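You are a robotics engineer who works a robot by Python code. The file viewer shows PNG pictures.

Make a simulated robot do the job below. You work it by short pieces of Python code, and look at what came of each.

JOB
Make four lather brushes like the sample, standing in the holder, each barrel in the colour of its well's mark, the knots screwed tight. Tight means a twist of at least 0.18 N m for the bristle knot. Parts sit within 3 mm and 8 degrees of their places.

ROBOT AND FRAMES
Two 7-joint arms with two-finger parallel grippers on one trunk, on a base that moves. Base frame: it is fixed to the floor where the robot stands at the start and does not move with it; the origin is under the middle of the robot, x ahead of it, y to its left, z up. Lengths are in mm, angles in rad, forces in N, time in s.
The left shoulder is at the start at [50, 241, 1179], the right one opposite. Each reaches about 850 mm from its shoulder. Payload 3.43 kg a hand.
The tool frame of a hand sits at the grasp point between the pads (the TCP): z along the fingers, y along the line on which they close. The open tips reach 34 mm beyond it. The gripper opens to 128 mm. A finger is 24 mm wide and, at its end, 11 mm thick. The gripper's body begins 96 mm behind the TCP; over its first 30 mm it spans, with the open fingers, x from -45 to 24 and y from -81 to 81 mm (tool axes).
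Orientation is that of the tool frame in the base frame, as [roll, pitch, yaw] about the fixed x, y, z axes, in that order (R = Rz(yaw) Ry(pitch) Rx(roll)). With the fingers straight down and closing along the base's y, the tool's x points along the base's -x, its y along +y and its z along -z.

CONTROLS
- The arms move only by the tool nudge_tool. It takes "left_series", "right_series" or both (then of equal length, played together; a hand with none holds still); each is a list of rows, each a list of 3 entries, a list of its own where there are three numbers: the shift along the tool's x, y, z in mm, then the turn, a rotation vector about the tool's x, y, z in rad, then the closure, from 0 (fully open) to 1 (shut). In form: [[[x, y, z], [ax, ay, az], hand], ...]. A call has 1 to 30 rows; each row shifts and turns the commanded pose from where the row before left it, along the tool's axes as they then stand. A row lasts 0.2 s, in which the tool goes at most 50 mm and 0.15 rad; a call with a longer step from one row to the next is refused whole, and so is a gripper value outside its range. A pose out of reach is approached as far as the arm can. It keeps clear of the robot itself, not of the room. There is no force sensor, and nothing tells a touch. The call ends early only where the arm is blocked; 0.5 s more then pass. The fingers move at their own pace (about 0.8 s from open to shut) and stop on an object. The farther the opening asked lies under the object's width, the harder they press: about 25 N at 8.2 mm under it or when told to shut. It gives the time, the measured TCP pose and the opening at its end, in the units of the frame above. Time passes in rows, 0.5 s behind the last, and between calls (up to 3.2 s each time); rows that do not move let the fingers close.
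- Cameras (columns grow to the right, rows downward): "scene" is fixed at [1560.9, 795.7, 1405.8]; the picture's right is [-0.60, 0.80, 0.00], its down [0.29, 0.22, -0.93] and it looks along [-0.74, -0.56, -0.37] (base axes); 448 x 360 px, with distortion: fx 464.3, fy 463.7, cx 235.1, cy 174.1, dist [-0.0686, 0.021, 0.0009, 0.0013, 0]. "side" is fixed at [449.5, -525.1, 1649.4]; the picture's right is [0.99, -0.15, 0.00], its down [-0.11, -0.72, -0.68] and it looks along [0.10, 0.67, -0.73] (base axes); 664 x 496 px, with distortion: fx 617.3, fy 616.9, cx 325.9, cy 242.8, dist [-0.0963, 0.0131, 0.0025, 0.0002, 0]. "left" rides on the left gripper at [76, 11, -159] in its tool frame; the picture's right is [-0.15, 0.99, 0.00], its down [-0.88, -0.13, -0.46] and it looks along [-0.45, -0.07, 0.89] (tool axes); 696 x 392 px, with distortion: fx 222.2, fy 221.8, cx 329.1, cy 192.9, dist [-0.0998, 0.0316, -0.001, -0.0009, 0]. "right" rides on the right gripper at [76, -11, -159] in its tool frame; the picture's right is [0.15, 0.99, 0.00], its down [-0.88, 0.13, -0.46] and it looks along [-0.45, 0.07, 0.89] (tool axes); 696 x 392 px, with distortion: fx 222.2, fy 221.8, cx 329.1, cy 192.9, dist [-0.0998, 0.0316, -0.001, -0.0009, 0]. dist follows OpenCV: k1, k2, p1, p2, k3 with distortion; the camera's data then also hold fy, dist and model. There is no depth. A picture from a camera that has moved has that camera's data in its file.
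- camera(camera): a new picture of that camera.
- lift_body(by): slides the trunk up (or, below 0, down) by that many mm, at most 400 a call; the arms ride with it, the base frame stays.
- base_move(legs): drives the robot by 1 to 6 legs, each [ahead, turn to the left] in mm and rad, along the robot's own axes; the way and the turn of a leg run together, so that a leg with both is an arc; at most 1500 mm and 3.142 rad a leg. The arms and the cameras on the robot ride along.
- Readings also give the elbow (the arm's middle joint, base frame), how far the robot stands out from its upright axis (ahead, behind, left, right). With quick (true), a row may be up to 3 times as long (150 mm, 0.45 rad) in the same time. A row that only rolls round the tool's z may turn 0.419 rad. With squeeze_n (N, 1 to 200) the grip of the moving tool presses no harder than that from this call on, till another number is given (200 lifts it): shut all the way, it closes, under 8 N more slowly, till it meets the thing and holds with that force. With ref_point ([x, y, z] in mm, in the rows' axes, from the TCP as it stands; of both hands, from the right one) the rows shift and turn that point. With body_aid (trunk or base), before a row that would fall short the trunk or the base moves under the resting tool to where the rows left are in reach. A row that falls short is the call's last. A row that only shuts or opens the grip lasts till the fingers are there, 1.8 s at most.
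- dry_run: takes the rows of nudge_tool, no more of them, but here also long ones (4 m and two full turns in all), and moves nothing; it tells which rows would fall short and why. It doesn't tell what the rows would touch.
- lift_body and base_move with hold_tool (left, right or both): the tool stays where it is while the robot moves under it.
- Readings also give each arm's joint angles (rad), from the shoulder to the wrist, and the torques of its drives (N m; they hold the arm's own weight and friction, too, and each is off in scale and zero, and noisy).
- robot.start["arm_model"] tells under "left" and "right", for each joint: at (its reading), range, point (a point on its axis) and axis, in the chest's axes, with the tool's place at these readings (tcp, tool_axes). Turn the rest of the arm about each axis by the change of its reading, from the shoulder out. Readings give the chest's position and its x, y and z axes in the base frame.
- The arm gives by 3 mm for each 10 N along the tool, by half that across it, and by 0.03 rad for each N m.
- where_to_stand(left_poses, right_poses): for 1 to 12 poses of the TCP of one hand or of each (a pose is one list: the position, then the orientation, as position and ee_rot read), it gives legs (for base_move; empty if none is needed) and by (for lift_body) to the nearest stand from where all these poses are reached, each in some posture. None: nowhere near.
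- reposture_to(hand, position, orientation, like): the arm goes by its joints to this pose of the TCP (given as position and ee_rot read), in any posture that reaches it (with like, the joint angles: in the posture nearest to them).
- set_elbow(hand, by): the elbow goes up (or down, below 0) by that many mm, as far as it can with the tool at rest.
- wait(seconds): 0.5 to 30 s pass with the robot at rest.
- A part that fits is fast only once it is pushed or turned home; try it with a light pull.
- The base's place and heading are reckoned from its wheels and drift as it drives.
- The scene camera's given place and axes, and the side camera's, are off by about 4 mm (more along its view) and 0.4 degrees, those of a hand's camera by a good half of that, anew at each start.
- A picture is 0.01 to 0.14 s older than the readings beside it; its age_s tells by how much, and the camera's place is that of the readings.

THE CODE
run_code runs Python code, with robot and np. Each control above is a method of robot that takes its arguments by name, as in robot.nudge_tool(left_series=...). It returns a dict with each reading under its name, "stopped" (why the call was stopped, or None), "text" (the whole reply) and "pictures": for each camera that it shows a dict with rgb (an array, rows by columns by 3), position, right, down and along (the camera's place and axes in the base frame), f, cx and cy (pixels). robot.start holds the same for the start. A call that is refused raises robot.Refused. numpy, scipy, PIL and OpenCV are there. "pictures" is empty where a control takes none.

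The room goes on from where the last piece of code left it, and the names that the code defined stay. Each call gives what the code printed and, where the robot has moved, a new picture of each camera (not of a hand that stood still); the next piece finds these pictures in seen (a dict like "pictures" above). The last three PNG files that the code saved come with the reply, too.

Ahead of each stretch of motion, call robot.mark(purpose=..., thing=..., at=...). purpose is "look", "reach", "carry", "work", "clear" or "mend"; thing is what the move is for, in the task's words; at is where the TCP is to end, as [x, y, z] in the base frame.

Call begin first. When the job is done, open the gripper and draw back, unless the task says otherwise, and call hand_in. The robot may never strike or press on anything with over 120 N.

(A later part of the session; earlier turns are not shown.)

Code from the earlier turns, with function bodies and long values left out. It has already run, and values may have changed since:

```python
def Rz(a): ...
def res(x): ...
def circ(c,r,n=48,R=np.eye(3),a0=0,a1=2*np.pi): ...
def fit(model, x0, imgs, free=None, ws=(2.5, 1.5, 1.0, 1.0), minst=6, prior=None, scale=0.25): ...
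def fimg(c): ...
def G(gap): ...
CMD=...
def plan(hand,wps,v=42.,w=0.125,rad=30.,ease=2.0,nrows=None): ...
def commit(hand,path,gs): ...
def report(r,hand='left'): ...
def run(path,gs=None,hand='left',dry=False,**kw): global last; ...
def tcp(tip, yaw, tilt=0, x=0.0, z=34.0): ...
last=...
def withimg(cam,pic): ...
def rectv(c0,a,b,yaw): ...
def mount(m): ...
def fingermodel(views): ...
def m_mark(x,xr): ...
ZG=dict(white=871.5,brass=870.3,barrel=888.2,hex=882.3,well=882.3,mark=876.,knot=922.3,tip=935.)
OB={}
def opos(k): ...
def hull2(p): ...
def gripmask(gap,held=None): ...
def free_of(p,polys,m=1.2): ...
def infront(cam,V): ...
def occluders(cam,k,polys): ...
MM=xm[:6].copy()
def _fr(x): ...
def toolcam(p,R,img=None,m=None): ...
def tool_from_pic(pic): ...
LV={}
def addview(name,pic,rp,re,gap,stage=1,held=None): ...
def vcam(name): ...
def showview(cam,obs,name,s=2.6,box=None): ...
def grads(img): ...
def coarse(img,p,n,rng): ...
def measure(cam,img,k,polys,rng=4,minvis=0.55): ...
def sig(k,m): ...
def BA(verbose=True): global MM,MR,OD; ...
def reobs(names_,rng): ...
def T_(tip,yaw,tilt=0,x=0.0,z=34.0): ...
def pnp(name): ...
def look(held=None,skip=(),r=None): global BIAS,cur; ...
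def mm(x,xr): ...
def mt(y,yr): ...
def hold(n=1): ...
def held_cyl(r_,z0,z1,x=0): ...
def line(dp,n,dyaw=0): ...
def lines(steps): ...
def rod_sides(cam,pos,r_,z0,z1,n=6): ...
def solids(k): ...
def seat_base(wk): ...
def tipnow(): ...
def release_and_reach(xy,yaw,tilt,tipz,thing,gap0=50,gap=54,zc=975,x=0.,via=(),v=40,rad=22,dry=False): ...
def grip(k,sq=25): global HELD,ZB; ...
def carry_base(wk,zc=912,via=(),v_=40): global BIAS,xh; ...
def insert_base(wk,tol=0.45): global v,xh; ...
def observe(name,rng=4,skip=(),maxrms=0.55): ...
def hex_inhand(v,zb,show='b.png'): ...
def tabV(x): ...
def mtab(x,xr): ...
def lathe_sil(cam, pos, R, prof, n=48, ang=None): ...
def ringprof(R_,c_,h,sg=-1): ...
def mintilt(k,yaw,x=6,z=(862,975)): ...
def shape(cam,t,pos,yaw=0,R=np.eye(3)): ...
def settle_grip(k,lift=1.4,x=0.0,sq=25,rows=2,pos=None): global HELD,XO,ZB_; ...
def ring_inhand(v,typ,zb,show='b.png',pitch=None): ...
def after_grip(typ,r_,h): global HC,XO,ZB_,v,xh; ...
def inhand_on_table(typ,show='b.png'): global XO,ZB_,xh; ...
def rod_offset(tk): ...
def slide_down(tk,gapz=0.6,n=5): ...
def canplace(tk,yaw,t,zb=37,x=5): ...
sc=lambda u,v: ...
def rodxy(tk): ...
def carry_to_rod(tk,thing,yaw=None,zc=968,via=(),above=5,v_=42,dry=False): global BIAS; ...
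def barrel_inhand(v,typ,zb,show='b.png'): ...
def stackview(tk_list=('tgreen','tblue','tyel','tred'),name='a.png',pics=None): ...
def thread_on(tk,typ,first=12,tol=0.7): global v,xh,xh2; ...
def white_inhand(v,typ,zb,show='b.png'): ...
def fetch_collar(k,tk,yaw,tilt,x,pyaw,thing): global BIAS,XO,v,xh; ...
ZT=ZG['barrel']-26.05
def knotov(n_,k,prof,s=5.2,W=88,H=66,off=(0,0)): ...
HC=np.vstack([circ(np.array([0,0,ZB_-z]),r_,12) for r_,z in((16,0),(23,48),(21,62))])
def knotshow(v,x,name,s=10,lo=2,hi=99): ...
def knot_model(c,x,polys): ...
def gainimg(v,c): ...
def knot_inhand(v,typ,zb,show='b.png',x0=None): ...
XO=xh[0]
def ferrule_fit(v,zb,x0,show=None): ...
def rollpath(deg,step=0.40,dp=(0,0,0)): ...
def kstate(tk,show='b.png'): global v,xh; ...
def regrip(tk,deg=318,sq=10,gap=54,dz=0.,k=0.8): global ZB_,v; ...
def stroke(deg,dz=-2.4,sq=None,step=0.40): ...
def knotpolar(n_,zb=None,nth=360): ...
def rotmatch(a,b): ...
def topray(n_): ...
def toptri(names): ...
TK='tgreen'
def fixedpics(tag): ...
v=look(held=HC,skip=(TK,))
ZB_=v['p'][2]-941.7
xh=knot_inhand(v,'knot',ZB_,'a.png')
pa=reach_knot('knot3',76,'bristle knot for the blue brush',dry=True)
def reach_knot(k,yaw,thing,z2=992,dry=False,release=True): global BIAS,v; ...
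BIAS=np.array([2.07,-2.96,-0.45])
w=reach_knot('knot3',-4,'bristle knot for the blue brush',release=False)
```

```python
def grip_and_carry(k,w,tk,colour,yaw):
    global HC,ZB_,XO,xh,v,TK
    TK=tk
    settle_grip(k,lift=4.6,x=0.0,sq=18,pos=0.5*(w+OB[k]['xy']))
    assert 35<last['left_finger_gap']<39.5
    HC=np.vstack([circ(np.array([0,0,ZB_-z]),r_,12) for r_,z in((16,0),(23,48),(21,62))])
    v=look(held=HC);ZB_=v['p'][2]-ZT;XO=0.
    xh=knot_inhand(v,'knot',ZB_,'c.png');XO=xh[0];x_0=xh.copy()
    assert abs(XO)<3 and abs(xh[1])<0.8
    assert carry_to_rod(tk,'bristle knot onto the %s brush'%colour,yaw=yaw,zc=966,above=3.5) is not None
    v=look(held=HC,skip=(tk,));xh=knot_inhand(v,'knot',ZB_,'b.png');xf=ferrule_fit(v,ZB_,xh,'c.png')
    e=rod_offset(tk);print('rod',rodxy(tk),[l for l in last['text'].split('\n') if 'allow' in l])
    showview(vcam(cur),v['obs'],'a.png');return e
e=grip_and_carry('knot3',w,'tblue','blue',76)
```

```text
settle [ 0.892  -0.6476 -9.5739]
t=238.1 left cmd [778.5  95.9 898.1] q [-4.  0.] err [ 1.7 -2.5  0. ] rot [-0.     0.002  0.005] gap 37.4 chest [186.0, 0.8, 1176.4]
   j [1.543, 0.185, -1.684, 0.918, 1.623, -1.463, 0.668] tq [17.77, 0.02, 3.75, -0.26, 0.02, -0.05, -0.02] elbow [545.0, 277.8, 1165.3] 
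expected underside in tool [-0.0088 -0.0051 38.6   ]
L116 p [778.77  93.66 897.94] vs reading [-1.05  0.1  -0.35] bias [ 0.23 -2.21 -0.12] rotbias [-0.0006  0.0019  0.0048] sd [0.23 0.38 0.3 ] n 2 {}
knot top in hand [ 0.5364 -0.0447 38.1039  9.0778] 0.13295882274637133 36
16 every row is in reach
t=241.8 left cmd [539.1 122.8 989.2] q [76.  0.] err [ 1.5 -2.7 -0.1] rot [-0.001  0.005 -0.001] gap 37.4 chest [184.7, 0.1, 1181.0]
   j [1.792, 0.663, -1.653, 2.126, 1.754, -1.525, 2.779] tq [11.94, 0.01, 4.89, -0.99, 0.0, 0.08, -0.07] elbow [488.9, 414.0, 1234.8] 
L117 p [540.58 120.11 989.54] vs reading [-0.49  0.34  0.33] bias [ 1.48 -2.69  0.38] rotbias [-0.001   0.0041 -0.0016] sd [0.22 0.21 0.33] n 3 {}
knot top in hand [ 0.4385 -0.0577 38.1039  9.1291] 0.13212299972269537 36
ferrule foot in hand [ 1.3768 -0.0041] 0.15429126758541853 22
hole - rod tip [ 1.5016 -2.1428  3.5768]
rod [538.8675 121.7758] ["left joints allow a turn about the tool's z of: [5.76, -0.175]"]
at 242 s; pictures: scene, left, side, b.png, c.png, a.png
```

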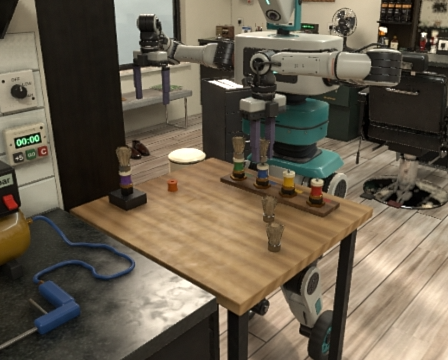

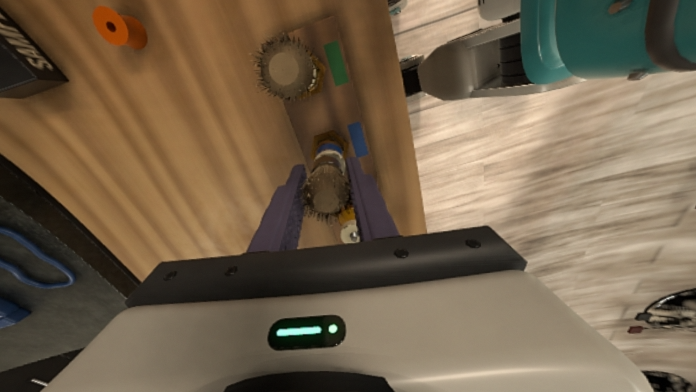

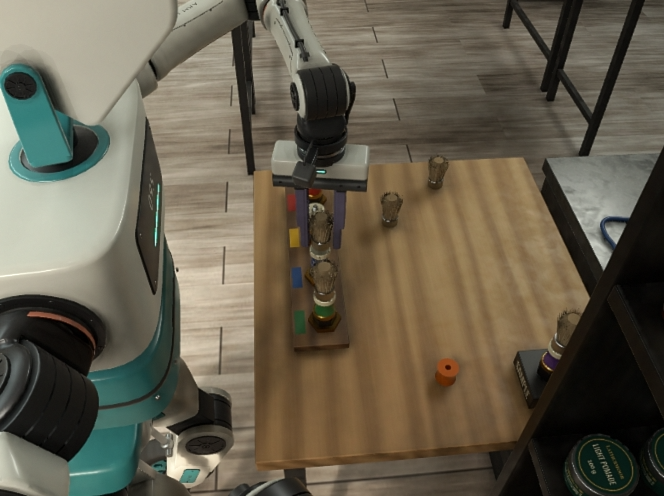

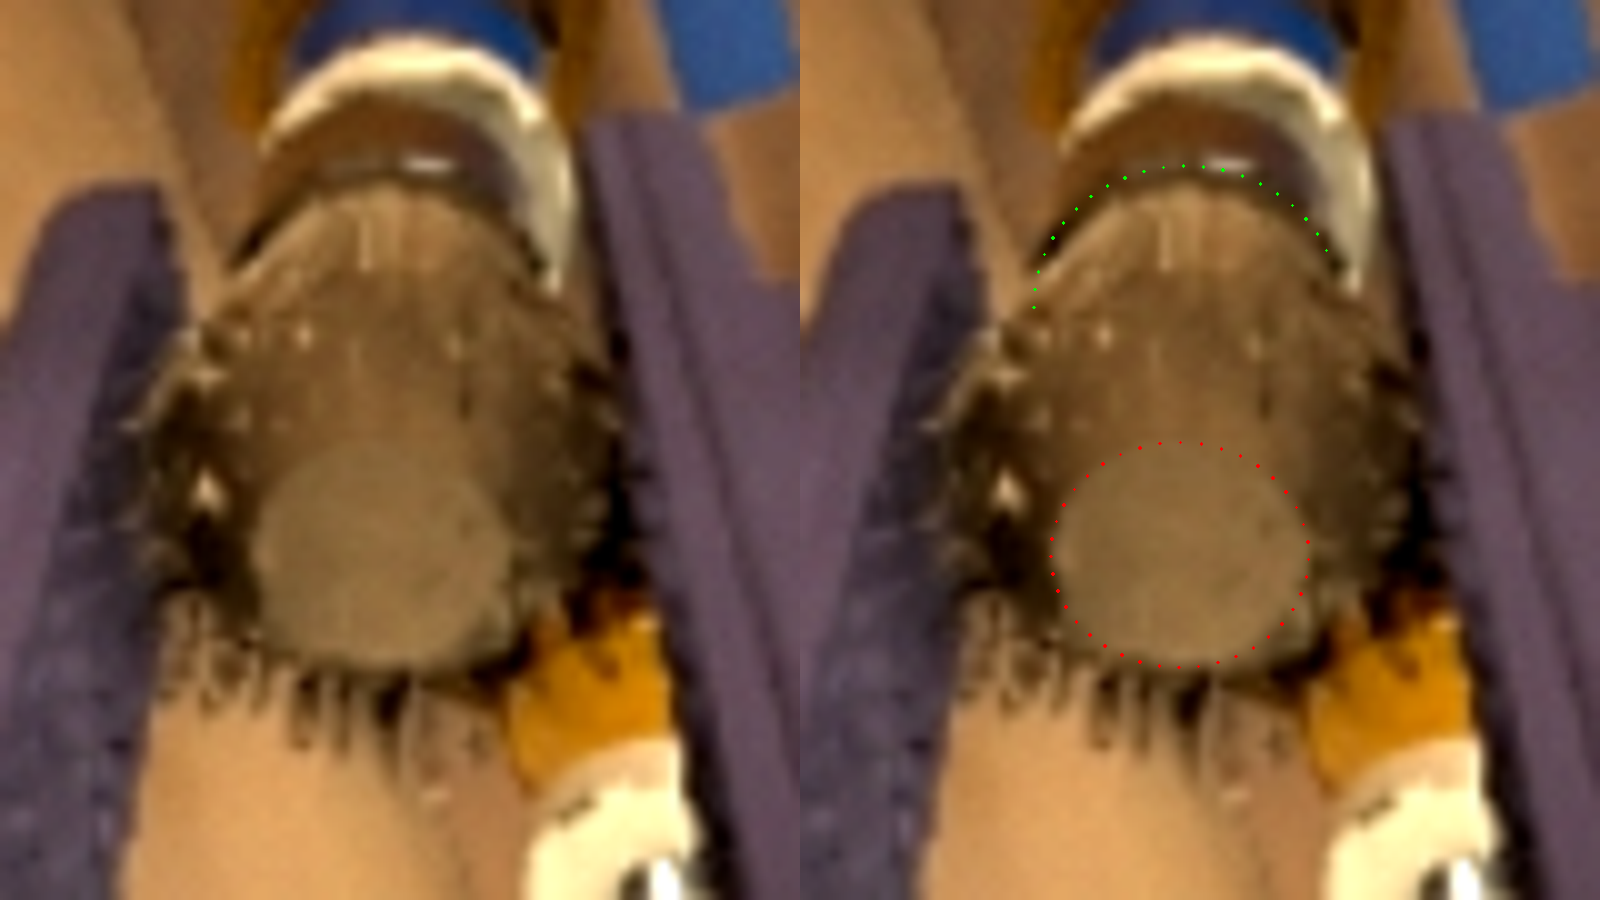

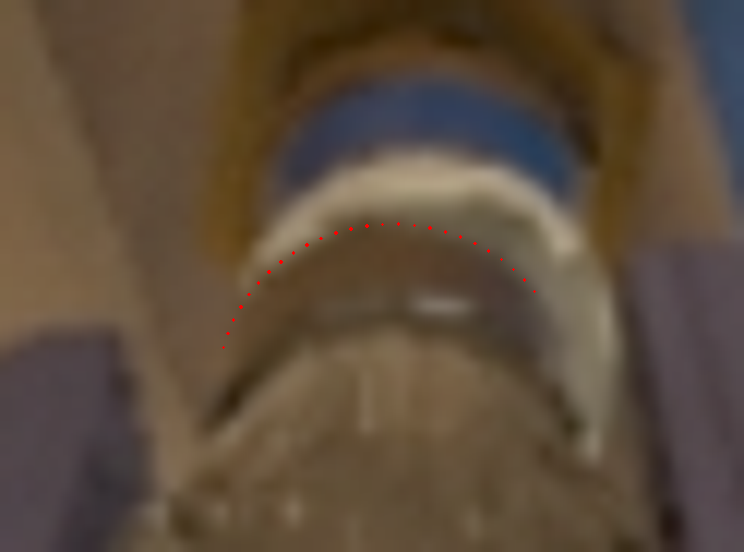

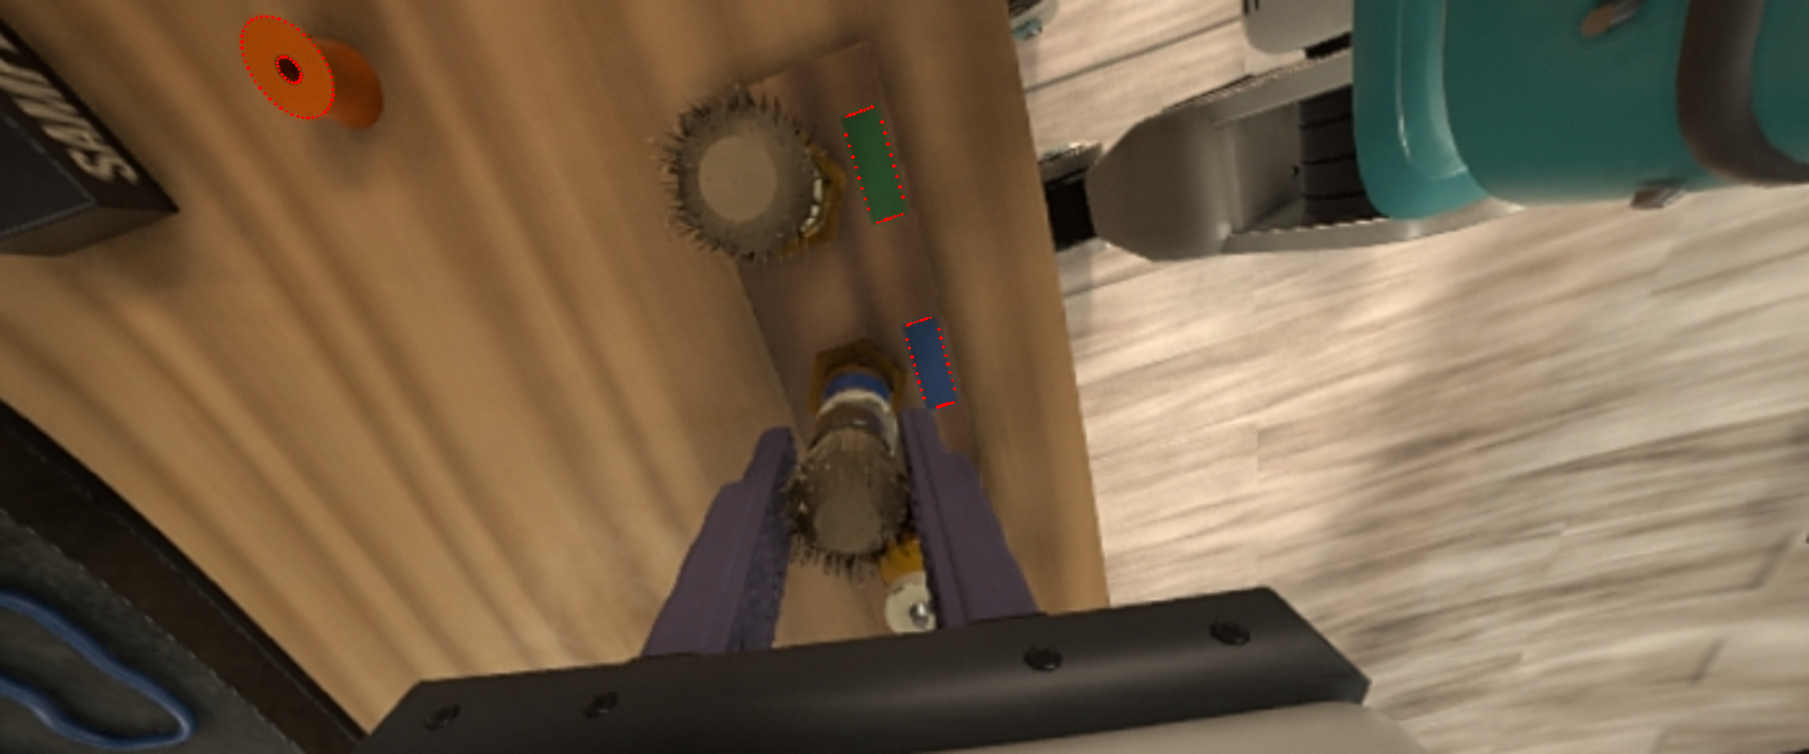

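```python
def set_knot(tk,colour):
    global v,xh
    for it in range(3):
        e=rod_offset(tk)
        if np.hypot(*e[:2])<1.15: break
        run(lines([((-e[0]*0.8,-e[1]*0.8,min(0,2.0-e[2])),1)]));v=look(held=HC,skip=(tk,))
    else:
        e=rod_offset(tk);assert np.hypot(*e[:2])<1.4
    pa=lines([((0,0,-(e[2]+5.6)),3)]);pa=[(p+np.array([-e[0],-e[1],0])*0.6,R,q) for p,R,q in pa]
    run(pa);x_0=xh.copy();v=look(held=HC,skip=(tk,));xh=knot_inhand(v,'knot',ZB_,'b.png');e=rod_offset(tk)
    print('underside',ZG['tip']+e[2],'moved in hand',xh[:2]-x_0[:2])
    return ZG['tip']+e[2]<945.8 and abs(xh[0]-x_0[0])<0.6
ok=set_knot('tblue','blue');print(ok)
```

```text
hole - rod tip [ 1.5016 -2.1428  3.5768]
t=242.3 left cmd [537.9 124.5 987.6] q [76.  0.] err [ 2.2 -1.  -1.4] rot [-0.001  0.005 -0.002] gap 37.4 chest [184.8, -0.0, 1181.0]
   j [1.787, 0.67, -1.656, 2.133, 1.747, -1.522, 2.775] tq [12.0, -0.24, 4.68, -0.86, 0.02, 0.04, -0.05] elbow [485.1, 419.2, 1235.4] 
L118 p [540.13 122.28 987.21] vs reading [-0.43 -0.27  0.09] bias [ 2.23 -2.23 -0.38] rotbias [-0.0015  0.0046 -0.0034] sd [0.22 0.2  0.32] n 3 {}
hole - rod tip [1.0344 0.0042 1.2471]
t=243.0 left cmd [537.3 124.5 980.7] q [76.  0.] err [ 2.3 -1.3  1.5] rot [-0.     0.004 -0.002] gap 37.4 chest [184.5, -0.1, 1181.1]
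   j [1.778, 0.67, -1.663, 2.138, 1.733, -1.515, 2.782] tq [10.43, -0.27, 3.24, -0.63, -0.22, 0.29, 0.03] elbow [484.6, 418.1, 1230.6] 
L119 p [538.89 122.19 982.77] vs reading [-1.24 -0.09  0.36] bias [ 1.61 -2.32  2.03] rotbias [ 0.0004  0.0032 -0.0038] sd [0.22 0.2  0.36] n 3 {}
knot top in hand [ 0.4475 -0.0998 38.1039  9.1067] 0.1537846133874792 38
hole - rod tip [-0.1166 -0.0256 -3.1931]
underside 944.665131078329 moved in hand [ 0.0091 -0.0421]
True
at 243 s; pictures: scene, left, side, b.png
```

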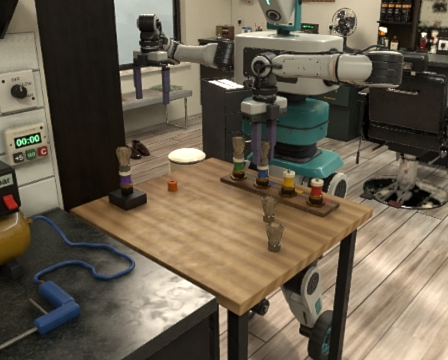

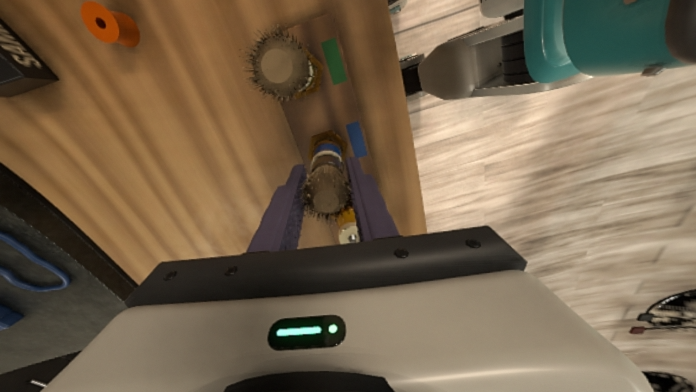

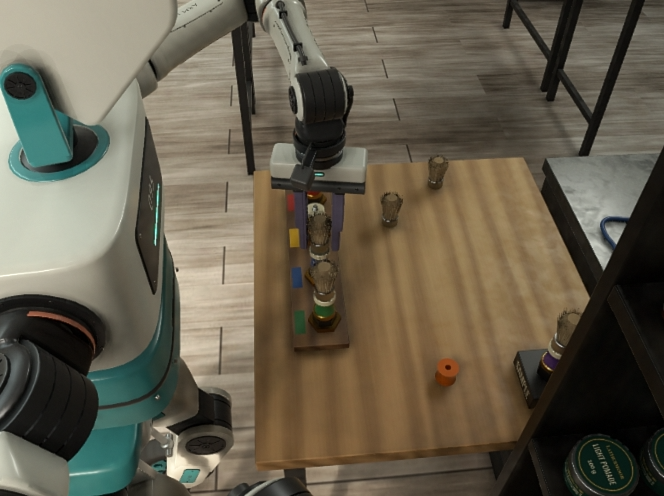

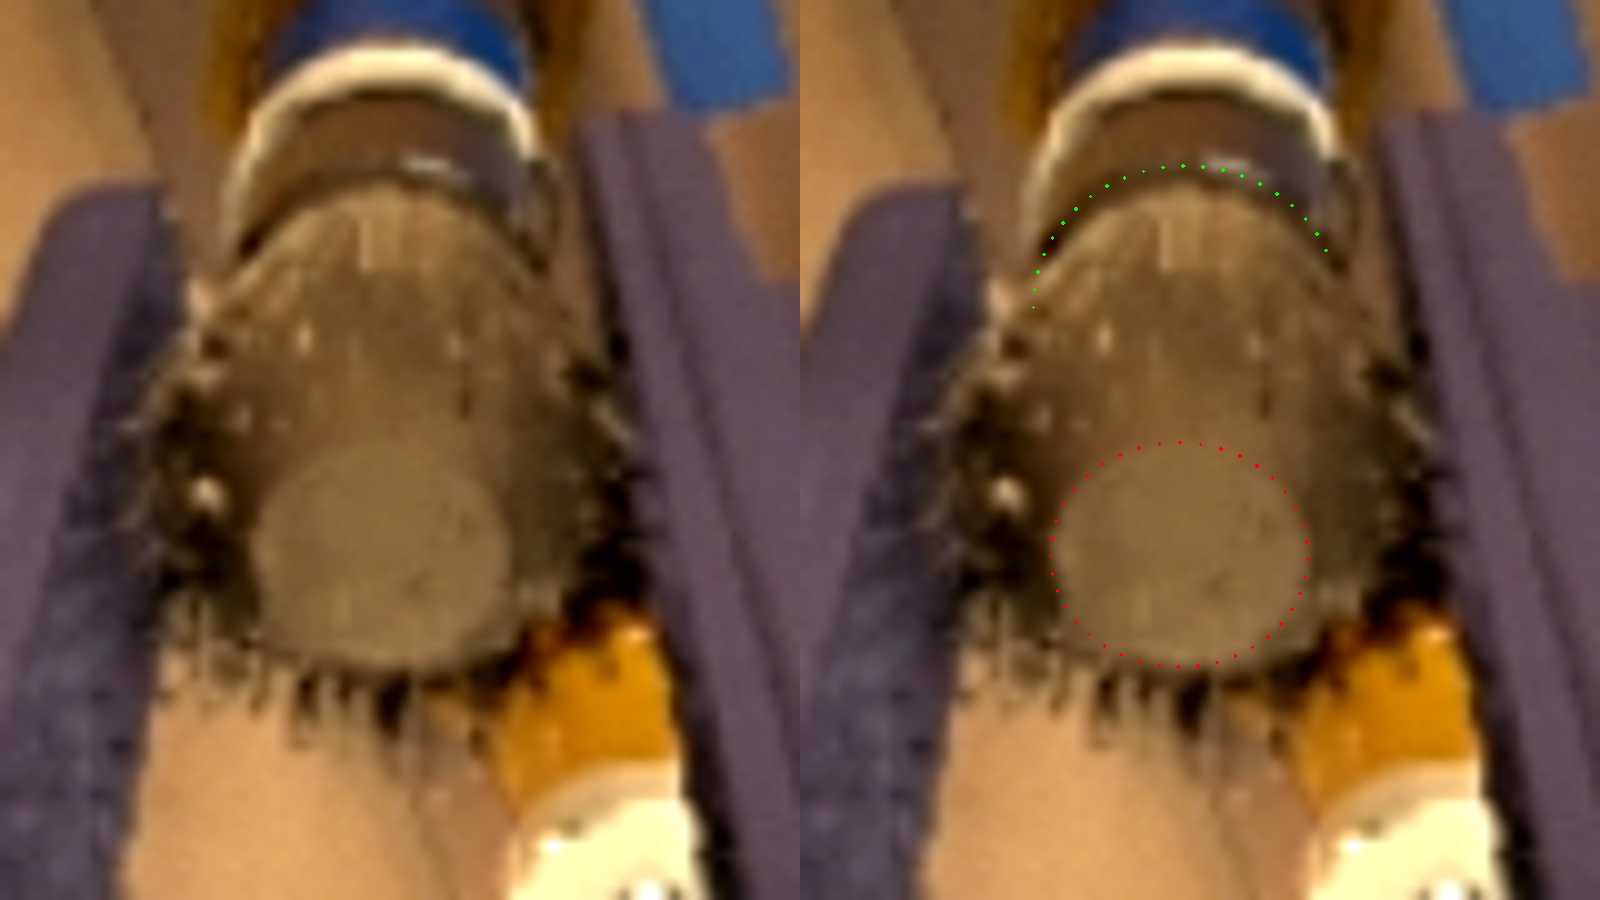

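```python
TOT={}
def zexp(tk): return max(944.7-1.25*TOT[tk]/360,939.6)
def regrip(tk,deg=322,sq=10,gap=54,k=0.4):
    global ZB_,v,xh
    v0=LV[cur];c=CMD['left']
    e=np.r_[(rodxy(tk)-v0['p'][:2])*k,np.clip(zexp(tk)+38-0.3-c['p'][2],-2,3)]
    p1=c['p']+e
    angs=[0.14];rem=np.radians(deg)-0.14-0.2;n=int(np.ceil(rem/0.41));angs+= [rem/n]*n+[0.2]
    pa=hold(1)+[(p1,Rz(a)@c['R'],c['q']+[np.degrees(a),0]) for a in np.cumsum(angs)];pa+= [pa[-1]]
    gs=[G(gap)]*(len(pa)-1)+[1.0]
    d=run(pa,gs,dry=True)
    if not d.startswith('every'): print(d);raise RuntimeError('reach')
    run(pa,gs,squeeze_n=sq)
    v=look(held=HC,skip=(tk,));ZB_=v['p'][2]-zexp(tk);xh=knot_inhand(v,'knot',ZB_,'a.png');e=rod_offset(tk)
    assert 35.5<last['left_finger_gap']<39.5 and np.hypot(*e[:2])<3
def fullstroke(tk,deg=322,dz=-1.5):
    allow=[l for l in last['text'].split('\n') if 'left joints allow' in l][0];a=float(allow.split('[')[1].split(',')[0])
    deg=min(deg,np.degrees(a)-6)
    stroke(deg,dz=dz);TOT[tk]+=deg;e=kstate(tk,'b.png');print('TOTAL',TOT[tk],'expected underside',round(zexp(tk),2))
    assert np.hypot(*e[:2])<3.2
    return deg
def run_down(tk,colour):
    robot.mark(purpose='work',thing='screw the bristle knot onto the %s brush'%colour,at=[float(a) for a in rodxy(tk)]+[977.6])
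    TOT[tk]=0;d=fullstroke(tk,dz=-0.7)
    for i in range(3):
        assert last['left_joint torques'][6]>-0.2
        regrip(tk,deg=d);d=fullstroke(tk)
run_down('tblue','blue')
```

```text
t=246.5 left cmd [537.3 124.5 980. ] q [-246.    0.] err [ 0.5 -2.8  1. ] rot [ 0.005 -0.004 -0.   ] gap 37.4 chest [185.5, 0.4, 1177.4]
   j [1.614, 0.665, -1.477, 2.143, 1.662, -1.658, -2.806] tq [11.18, -0.77, 4.89, -0.08, 0.6, 0.48, -0.05] elbow [488.8, 416.6, 1188.8] 
L120 p [538.97 121.28 981.12] vs reading [ 0.93  0.06 -0.21] bias [ 1.69 -3.23  1.08] rotbias [ 0.0047 -0.0036  0.0009] sd [0.49 0.35 0.57] n 3 {'knot2': [0.6, 0.7], 'mgreen': [-0.96, -0.47]}
knot top in hand [ 0.2617 -0.1062 38.1039  9.2436] 0.16627620902092005 36
hole - rod tip [ 0.4451 -0.5145 -4.8456]
yaw -246.0 underside 943.01 by reading 943.23 j7 -2.806 tq7 -0.05
TOTAL 322 expected underside 943.58
t=251.8 left cmd [537.2 124.7 981.3] q [76.  0.] err [-0.6 -2.   0.4] rot [-0.002 -0.003 -0.001] gap 36.8 chest [186.0, 0.7, 1177.5]
   j [1.81, 0.67, -1.682, 2.149, 1.745, -1.499, 2.791] tq [11.74, -0.74, 4.63, -1.14, 0.06, -0.04, -0.07] elbow [483.2, 420.0, 1233.9] 
L121 p [537.31 122.19 981.81] vs reading [0.03 0.54 0.06] bias [ 0.08 -2.51  0.52] rotbias [-0.0012 -0.003  -0.0003] sd [0.24 0.22 0.39] n 3 {}
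knot top in hand [-0.233   0.0205 38.2234  9.1063] 0.14417066528461664 38
hole - rod tip [-1.4068  0.6025 -4.2762]
t=255.3 left cmd [537.2 124.7 979.8] q [-246.    0.] err [ 1.7 -1.9  0.2] rot [-0.004  0.004 -0.   ] gap 36.9 chest [185.7, 0.6, 1177.7]
   j [1.614, 0.674, -1.48, 2.142, 1.667, -1.649, -2.817] tq [11.63, -0.36, 3.95, -0.21, -0.35, -0.21, 0.04] elbow [489.2, 416.5, 1188.4] 
L122 p [538.75 122.09 980.36] vs reading [ 0.27  0.03 -0.  ] bias [ 1.51 -2.62  0.58] rotbias [-0.0037  0.0038  0.0007] sd [0.29 0.25 0.54] n 3 {}
knot top in hand [-0.2261 -0.0116 38.2234  9.1278] 0.162351405478395 35
hole - rod tip [-0.3482  0.3855 -5.7184]
yaw -246.0 underside 942.14 by reading 942.14 j7 -2.817 tq7 0.04
TOTAL 644 expected underside 942.46
t=260.6 left cmd [537.3 124.6 980.2] q [76.  0.] err [ 0.2 -2.4 -1.1] rot [ 0.002  0.003 -0.001] gap 37.6 chest [185.2, -0.2, 1177.7]
   j [1.799, 0.667, -1.686, 2.142, 1.738, -1.501, 2.786] tq [12.08, -0.97, 4.44, -0.91, -0.03, -0.01, 0.0] elbow [486.0, 417.3, 1230.9] 
L123 p [538.28 122.28 979.34] vs reading [0.16 0.03 0.19] bias [ 1.   -2.31 -0.83] rotbias [ 0.0022  0.0031 -0.0018] sd [0.24 0.21 0.38] n 3 {}
knot top in hand [ 0.1252  0.0061 36.8726  9.0532] 0.13084219280951714 36
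hole - rod tip [-0.739   0.4608 -5.3942]
t=264.1 left cmd [537.3 124.6 978.7] q [-246.    0.] err [ 1.  -2.1 -0.2] rot [-0.001 -0.001 -0.001] gap 37.6 chest [185.9, -0.5, 1177.3]
   j [1.607, 0.672, -1.478, 2.145, 1.658, -1.649, -2.817] tq [11.89, -0.57, 4.74, -0.65, -0.09, -0.02, -0.07] elbow [490.5, 415.8, 1189.3] 
L124 p [538.53 121.58 978.59] vs reading [-0.2  -0.49 -0.11] bias [ 1.25 -3.   -0.08] rotbias [-0.0014  0.0002 -0.0013] sd [0.29 0.25 0.54] n 3 {'knot2': [0.52, 0.08]}
knot top in hand [ 0.318   0.0611 36.8726  9.059 ] 0.12323590378508198 36
hole - rod tip [-0.2671 -0.5599 -6.1449]
yaw -246.0 underside 941.71 by reading 941.82 j7 -2.817 tq7 -0.07
TOTAL 966 expected underside 941.35
t=269.4 left cmd [537.4 124.7 979. ] q [76.  0.] err [ 1.2 -3.5 -0.3] rot [-0.002 -0.005 -0.003] gap 37.7 chest [186.3, 0.6, 1175.7]
   j [1.799, 0.67, -1.677, 2.147, 1.737, -1.503, 2.787] tq [11.79, 0.07, 4.47, -1.2, 0.03, 0.0, -0.05] elbow [488.9, 417.8, 1233.5] 
L125 p [538.42 121.81 979.16] vs reading [-0.15  0.12  0.3 ] bias [ 1.   -2.85  0.11] rotbias [-0.0014 -0.005  -0.0039] sd [0.24 0.21 0.38] n 3 {}
knot top in hand [-0.1696 -0.0044 37.8095  9.0568] 0.21601042764126696 34
hole - rod tip [-0.2134  0.146  -6.5119]
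t=272.8 left cmd [537.4 124.7 977.5] q [-246.    0.] err [-0.2 -3.5 -0.3] rot [-0.    -0.007 -0.004] gap 37.7 chest [185.6, 0.2, 1176.5]
   j [1.611, 0.67, -1.484, 2.149, 1.655, -1.648, -2.813] tq [10.29, 0.14, 3.59, 0.05, -0.13, 0.08, -0.06] elbow [489.5, 419.5, 1188.6] 
L126 p [538.6  121.2  977.43] vs reading [ 0.44  0.19 -0.27] bias [ 1.18 -3.46 -0.12] rotbias [ 0.0007 -0.0067 -0.0039] sd [0.54 0.4  0.58] n 3 {'knot1': [1.01, 0.73], 'knot2': [0.88, 0.81], 'mgreen': [-1.48, -0.64]}
knot top in hand [-0.0357  0.0148 37.8095  9.0863] 0.11802553265445402 34
hole - rod tip [-0.0435 -0.5223 -8.2375]
yaw -246.0 underside 939.62 by reading 939.89 j7 -2.813 tq7 -0.06
TOTAL 1288 expected underside 940.23
at 273 s; pictures: scene, left, side, a.png, b.png
```

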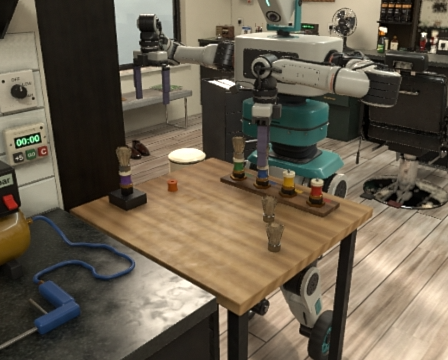

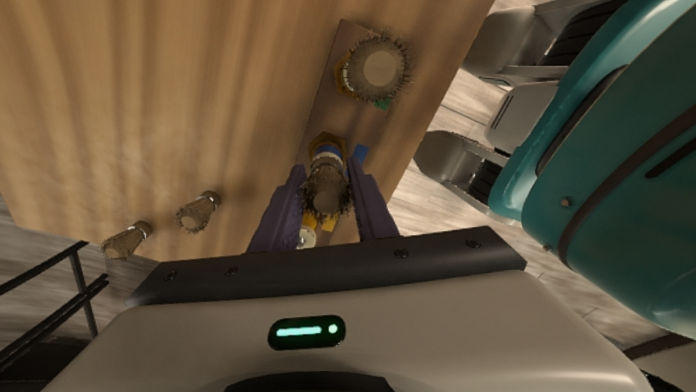

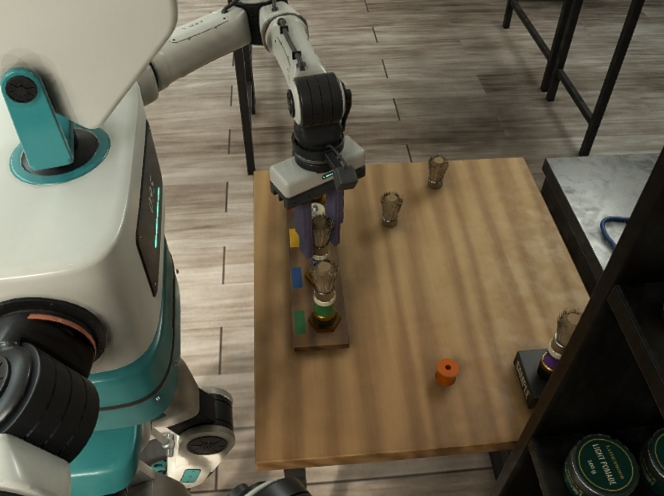

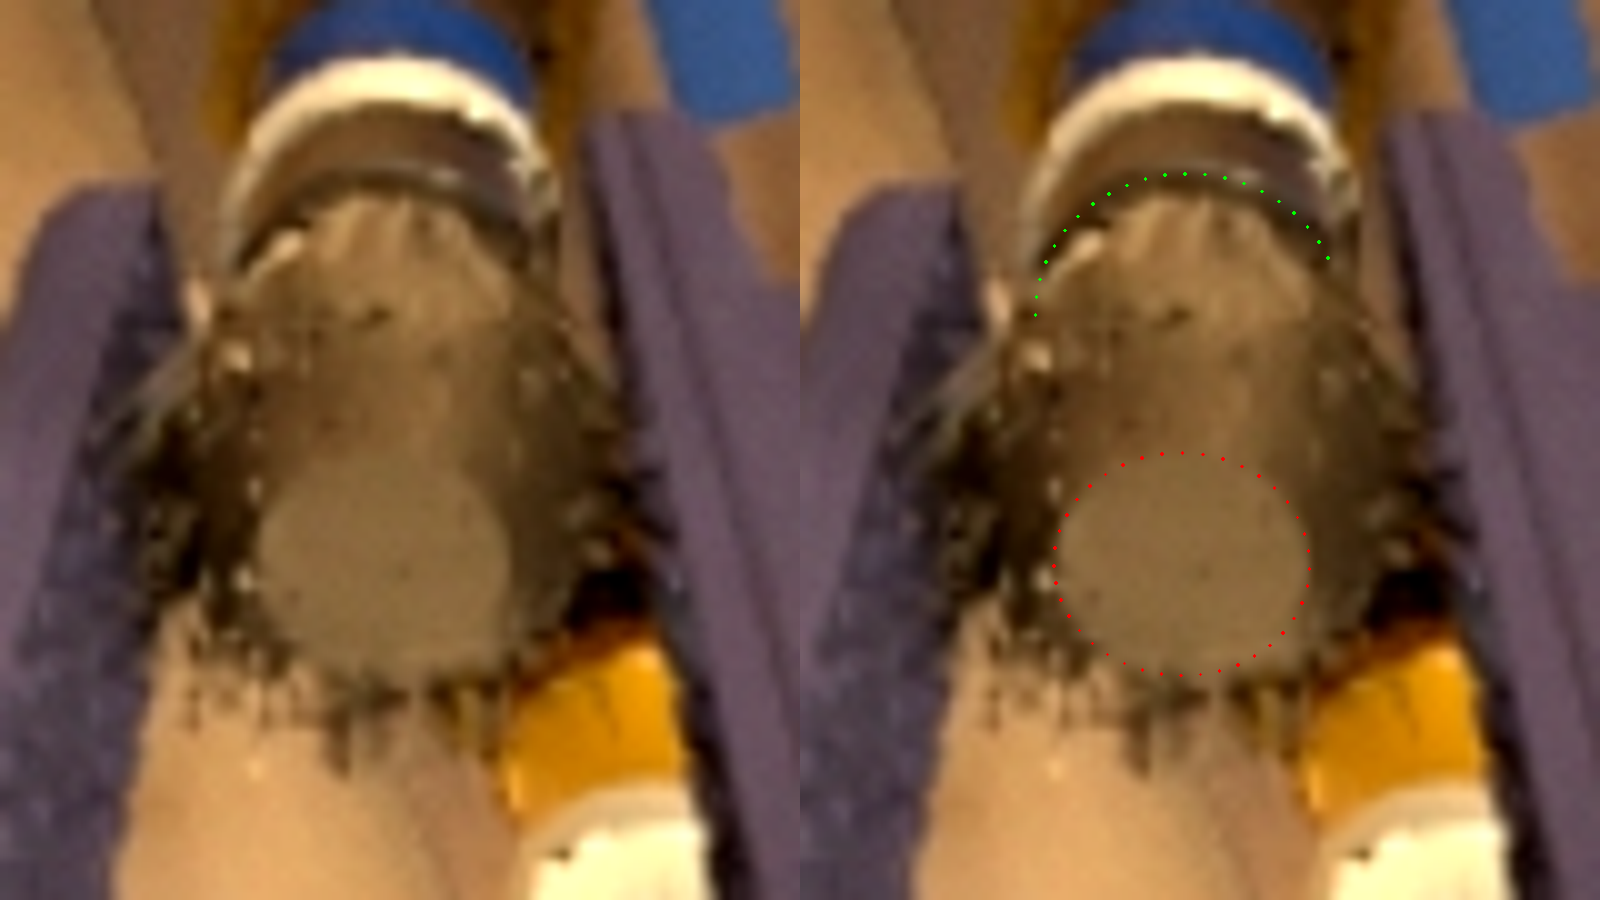

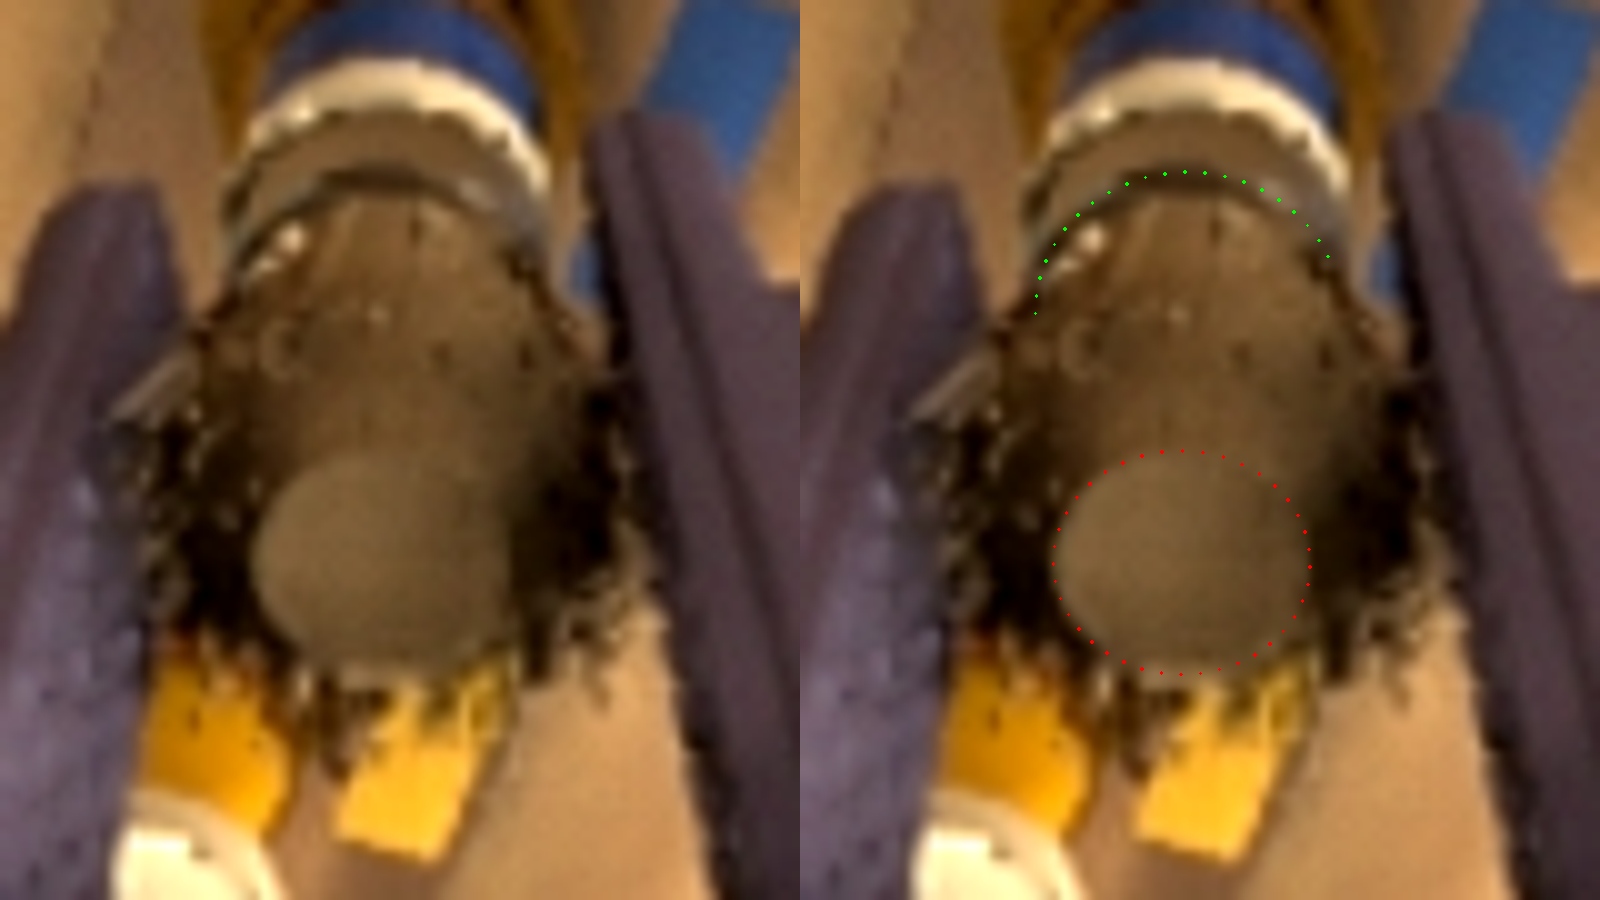

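```python
def tighten(tk,first=182,sq=13.5):
    regrip(tk,deg=322,sq=sq);used=0;out=[]
    for d_ in (first,35,35,35,35):
        if used+d_>323: break
        stroke(d_,dz=-1.0 if used==0 else -0.1,step=0.3);used+=d_;TOT[tk]+=d_;kstate(tk,'b.png');t=last['left_joint torques'][6];print('TOTAL',TOT[tk])
        if t<-0.17:
            out=[t,robot.wait(seconds=0.5)['left_joint torques'][6]];print('torque readings',out);break
    return out
TQ={'tgreen':[-0.30,-0.35,-0.23,-0.32]}
TQ['tblue']=tighten('tblue')
```

```text
t=277.9 left cmd [537.5 124.9 977.9] q [76.  0.] err [ 1.  -2.2 -0. ] rot [ 0.    -0.003 -0.004] gap 37.0 chest [186.1, 0.3, 1176.8]
   j [1.784, 0.672, -1.676, 2.149, 1.724, -1.504, 2.789] tq [11.76, -0.77, 4.52, -1.02, 0.06, -0.04, -0.04] elbow [485.8, 417.8, 1227.4] 
L127 p [538.08 122.26 977.28] vs reading [-0.98  0.11 -0.45] bias [ 0.56 -2.63 -0.65] rotbias [-0.0001 -0.0032 -0.0038] sd [0.23 0.21 0.39] n 3 {}
knot top in hand [ 0.0031 -0.0403 37.0516  9.1276] 0.12286683225970949 37
hole - rod tip [-0.6317  0.4649 -7.6301]
t=280.7 left cmd [537.5 124.9 976.9] q [-106.    0.] err [ 0.3 -2.5 -1.5] rot [ 0.003 -0.     0.005] gap 36.9 chest [185.6, -0.2, 1181.1]
   j [1.656, 0.674, -1.557, 2.147, 1.663, -1.593, -0.368] tq [10.86, -0.23, 4.01, 0.25, -0.08, -0.14, -0.39] elbow [492.9, 415.3, 1205.1] 
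L128 p [539.   122.1  975.84] vs reading [ 0.25 -0.66 -0.05] bias [ 1.48 -2.78 -1.08] rotbias [0.0023 0.0004 0.006 ] sd [0.37 0.32 0.63] n 2 {'tyel': [1.14, -0.45]}
knot top in hand [-0.98   -0.0869 37.0516  9.094 ] 0.14079822307355058 38
hole - rod tip [-0.2274 -0.5058 -9.0676]
yaw -106.0 underside 938.79 by reading 938.84 j7 -0.368 tq7 -0.39
TOTAL 1470
torque readings [-0.39, -0.36]
at 281 s; pictures: scene, left, side, a.png, b.png
```

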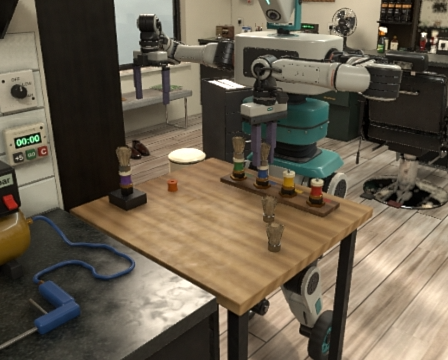

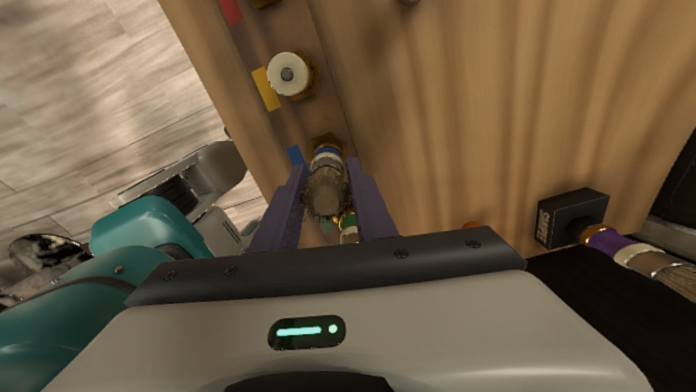

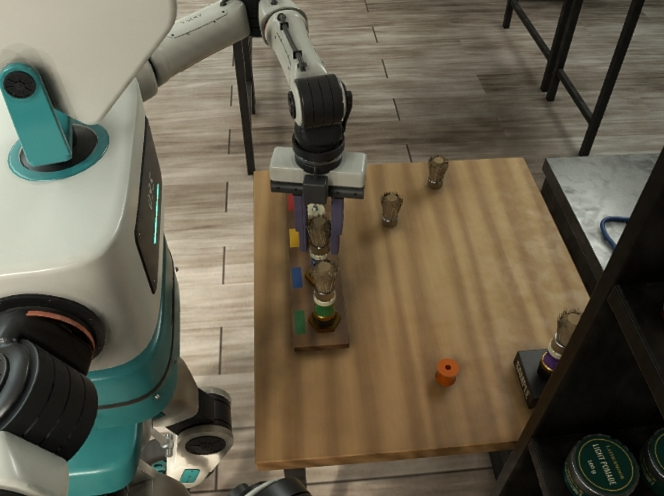

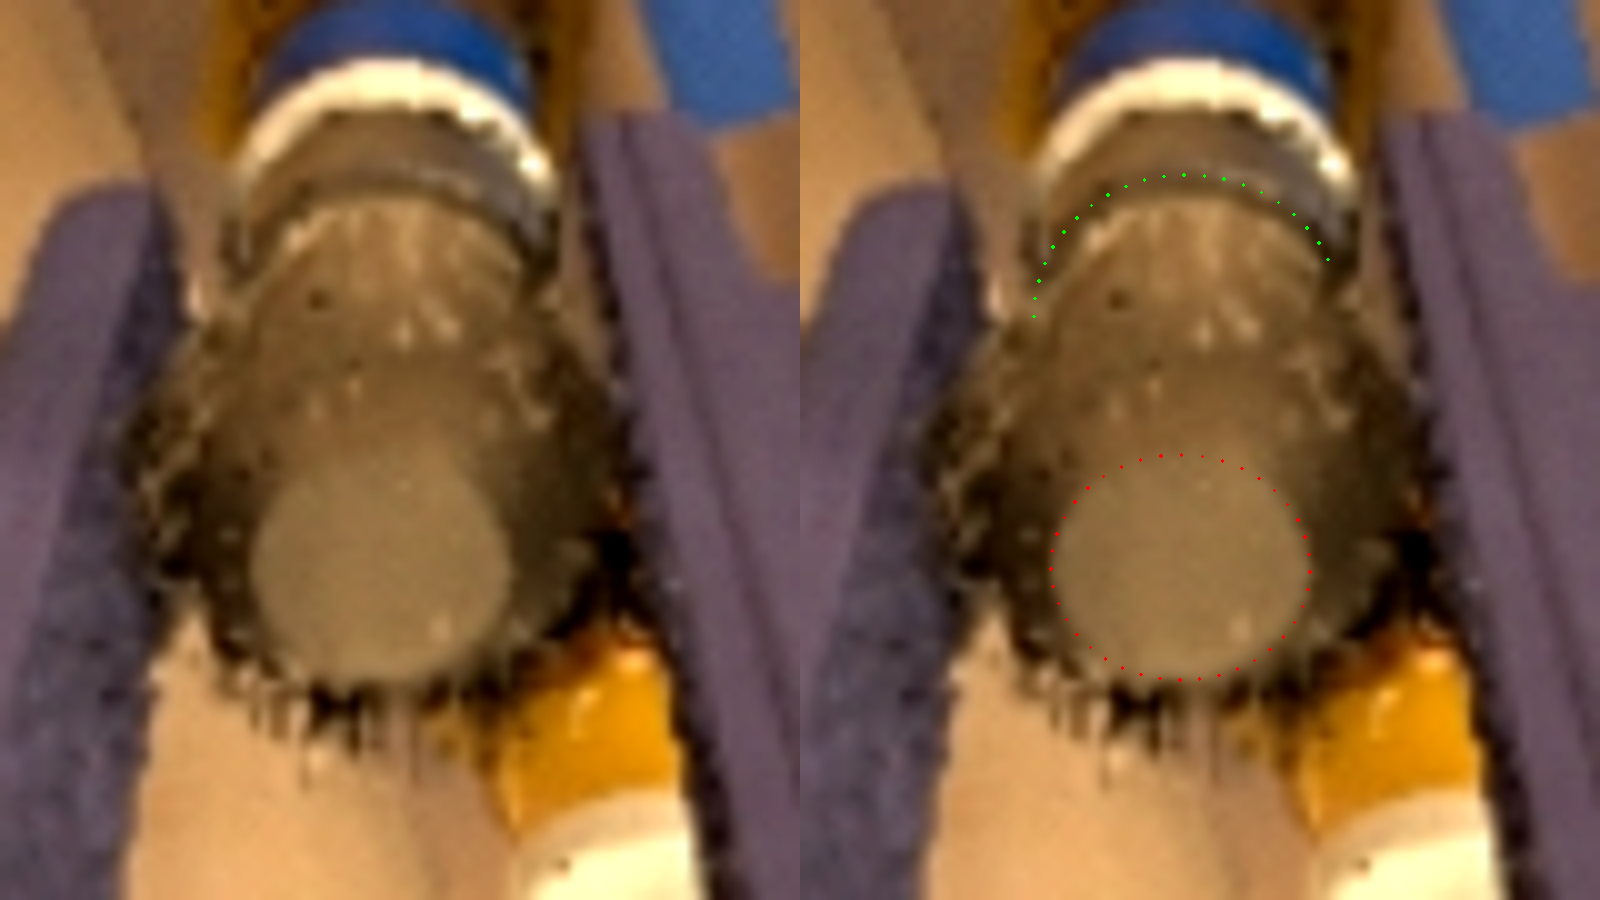

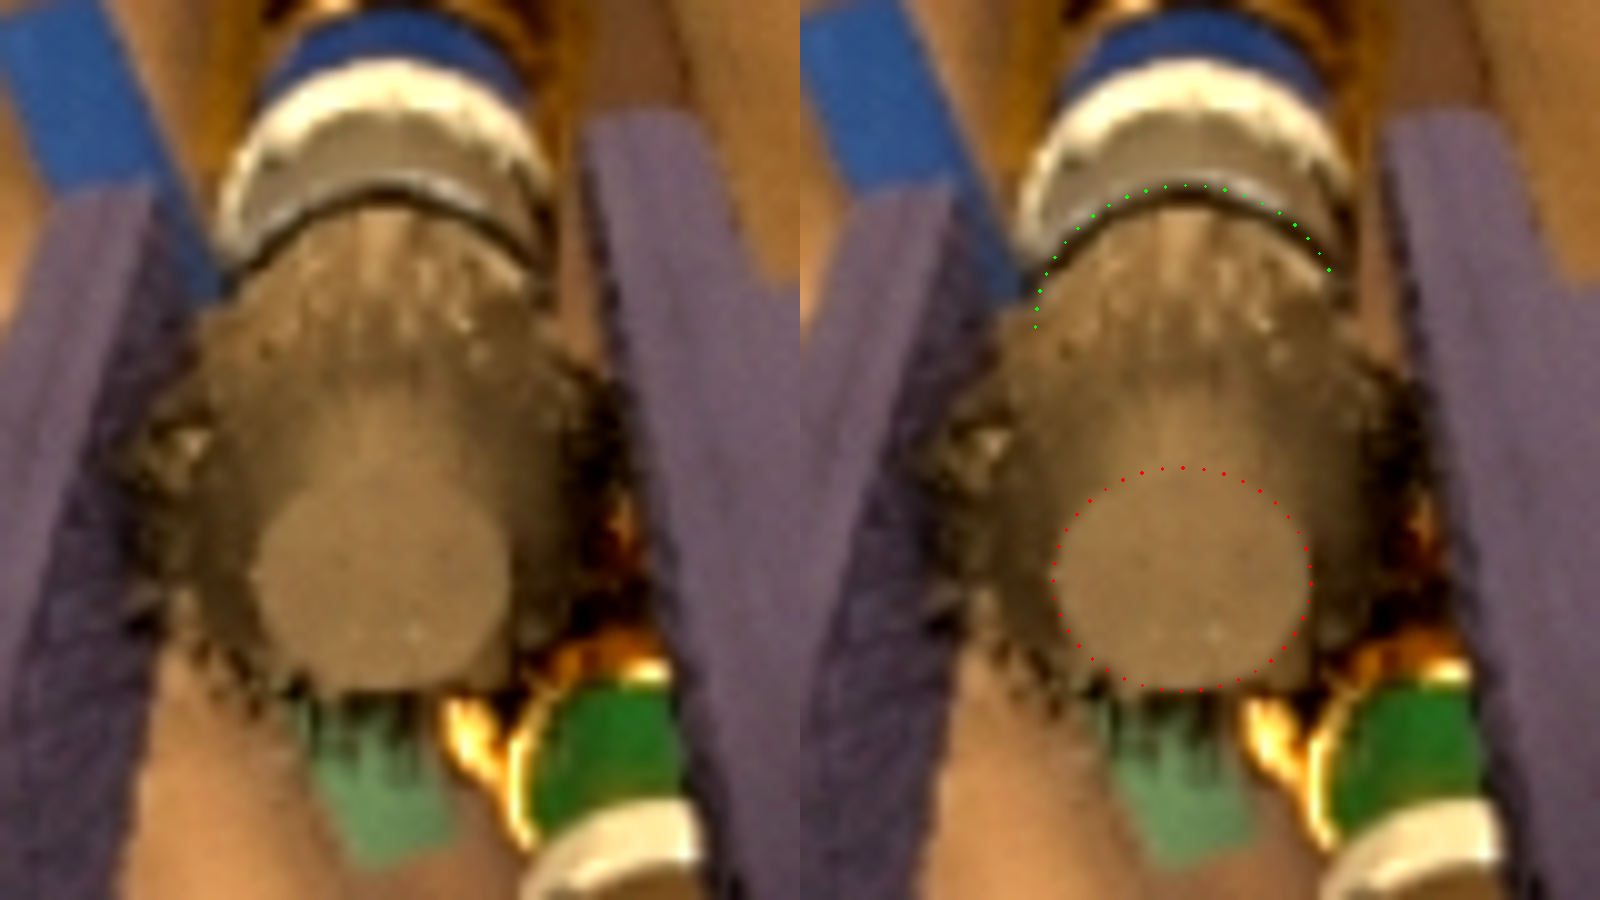

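```python
OB['tblue']['knot']=True;OB['tblue']['on']=False
w=reach_knot('knot2',18,'bristle knot for the yellow brush',z2=998)
```

```text
18 every row is in reach
t=281.9 left cmd [537.5 124.9 976.9] q [-106.    0.] err [ 1.3 -2.4 -1.8] rot [ 0.005  0.001 -0.008] gap 62.0 chest [185.6, -0.1, 1181.0]
   j [1.655, 0.674, -1.559, 2.147, 1.662, -1.592, -0.379] tq [12.3, -0.57, 4.63, -0.58, 0.0, -0.04, -0.06] elbow [491.2, 417.0, 1201.5] 
t=285.9 left cmd [681.8 241.5 907.6] q [18.  0.] err [-0.4 -2.2 -0.5] rot [ 0.002  0.005 -0.005] gap 62.0 chest [185.9, 0.5, 1176.0]
   j [1.623, 0.787, -1.747, 1.632, 1.604, -1.435, 1.148] tq [14.15, -0.45, 5.27, -0.11, -0.03, -0.04, -0.07] elbow [472.2, 447.6, 1184.0] 
L129 p [681.09 238.89 907.29] vs reading [0. 0. 0.] bias [-0.75 -2.6  -0.35] rotbias [ 0.002   0.0048 -0.0051] sd [0. 0. 0.] n 0 {}
knot in tool [-2.1079  0.0975 47.442 ] map [-1.7842 -0.2523 47.442 ] rms 0.14436363165373994 40 world [682.8433 239.7201]
at 286 s; pictures: scene, left, side, a.png
```

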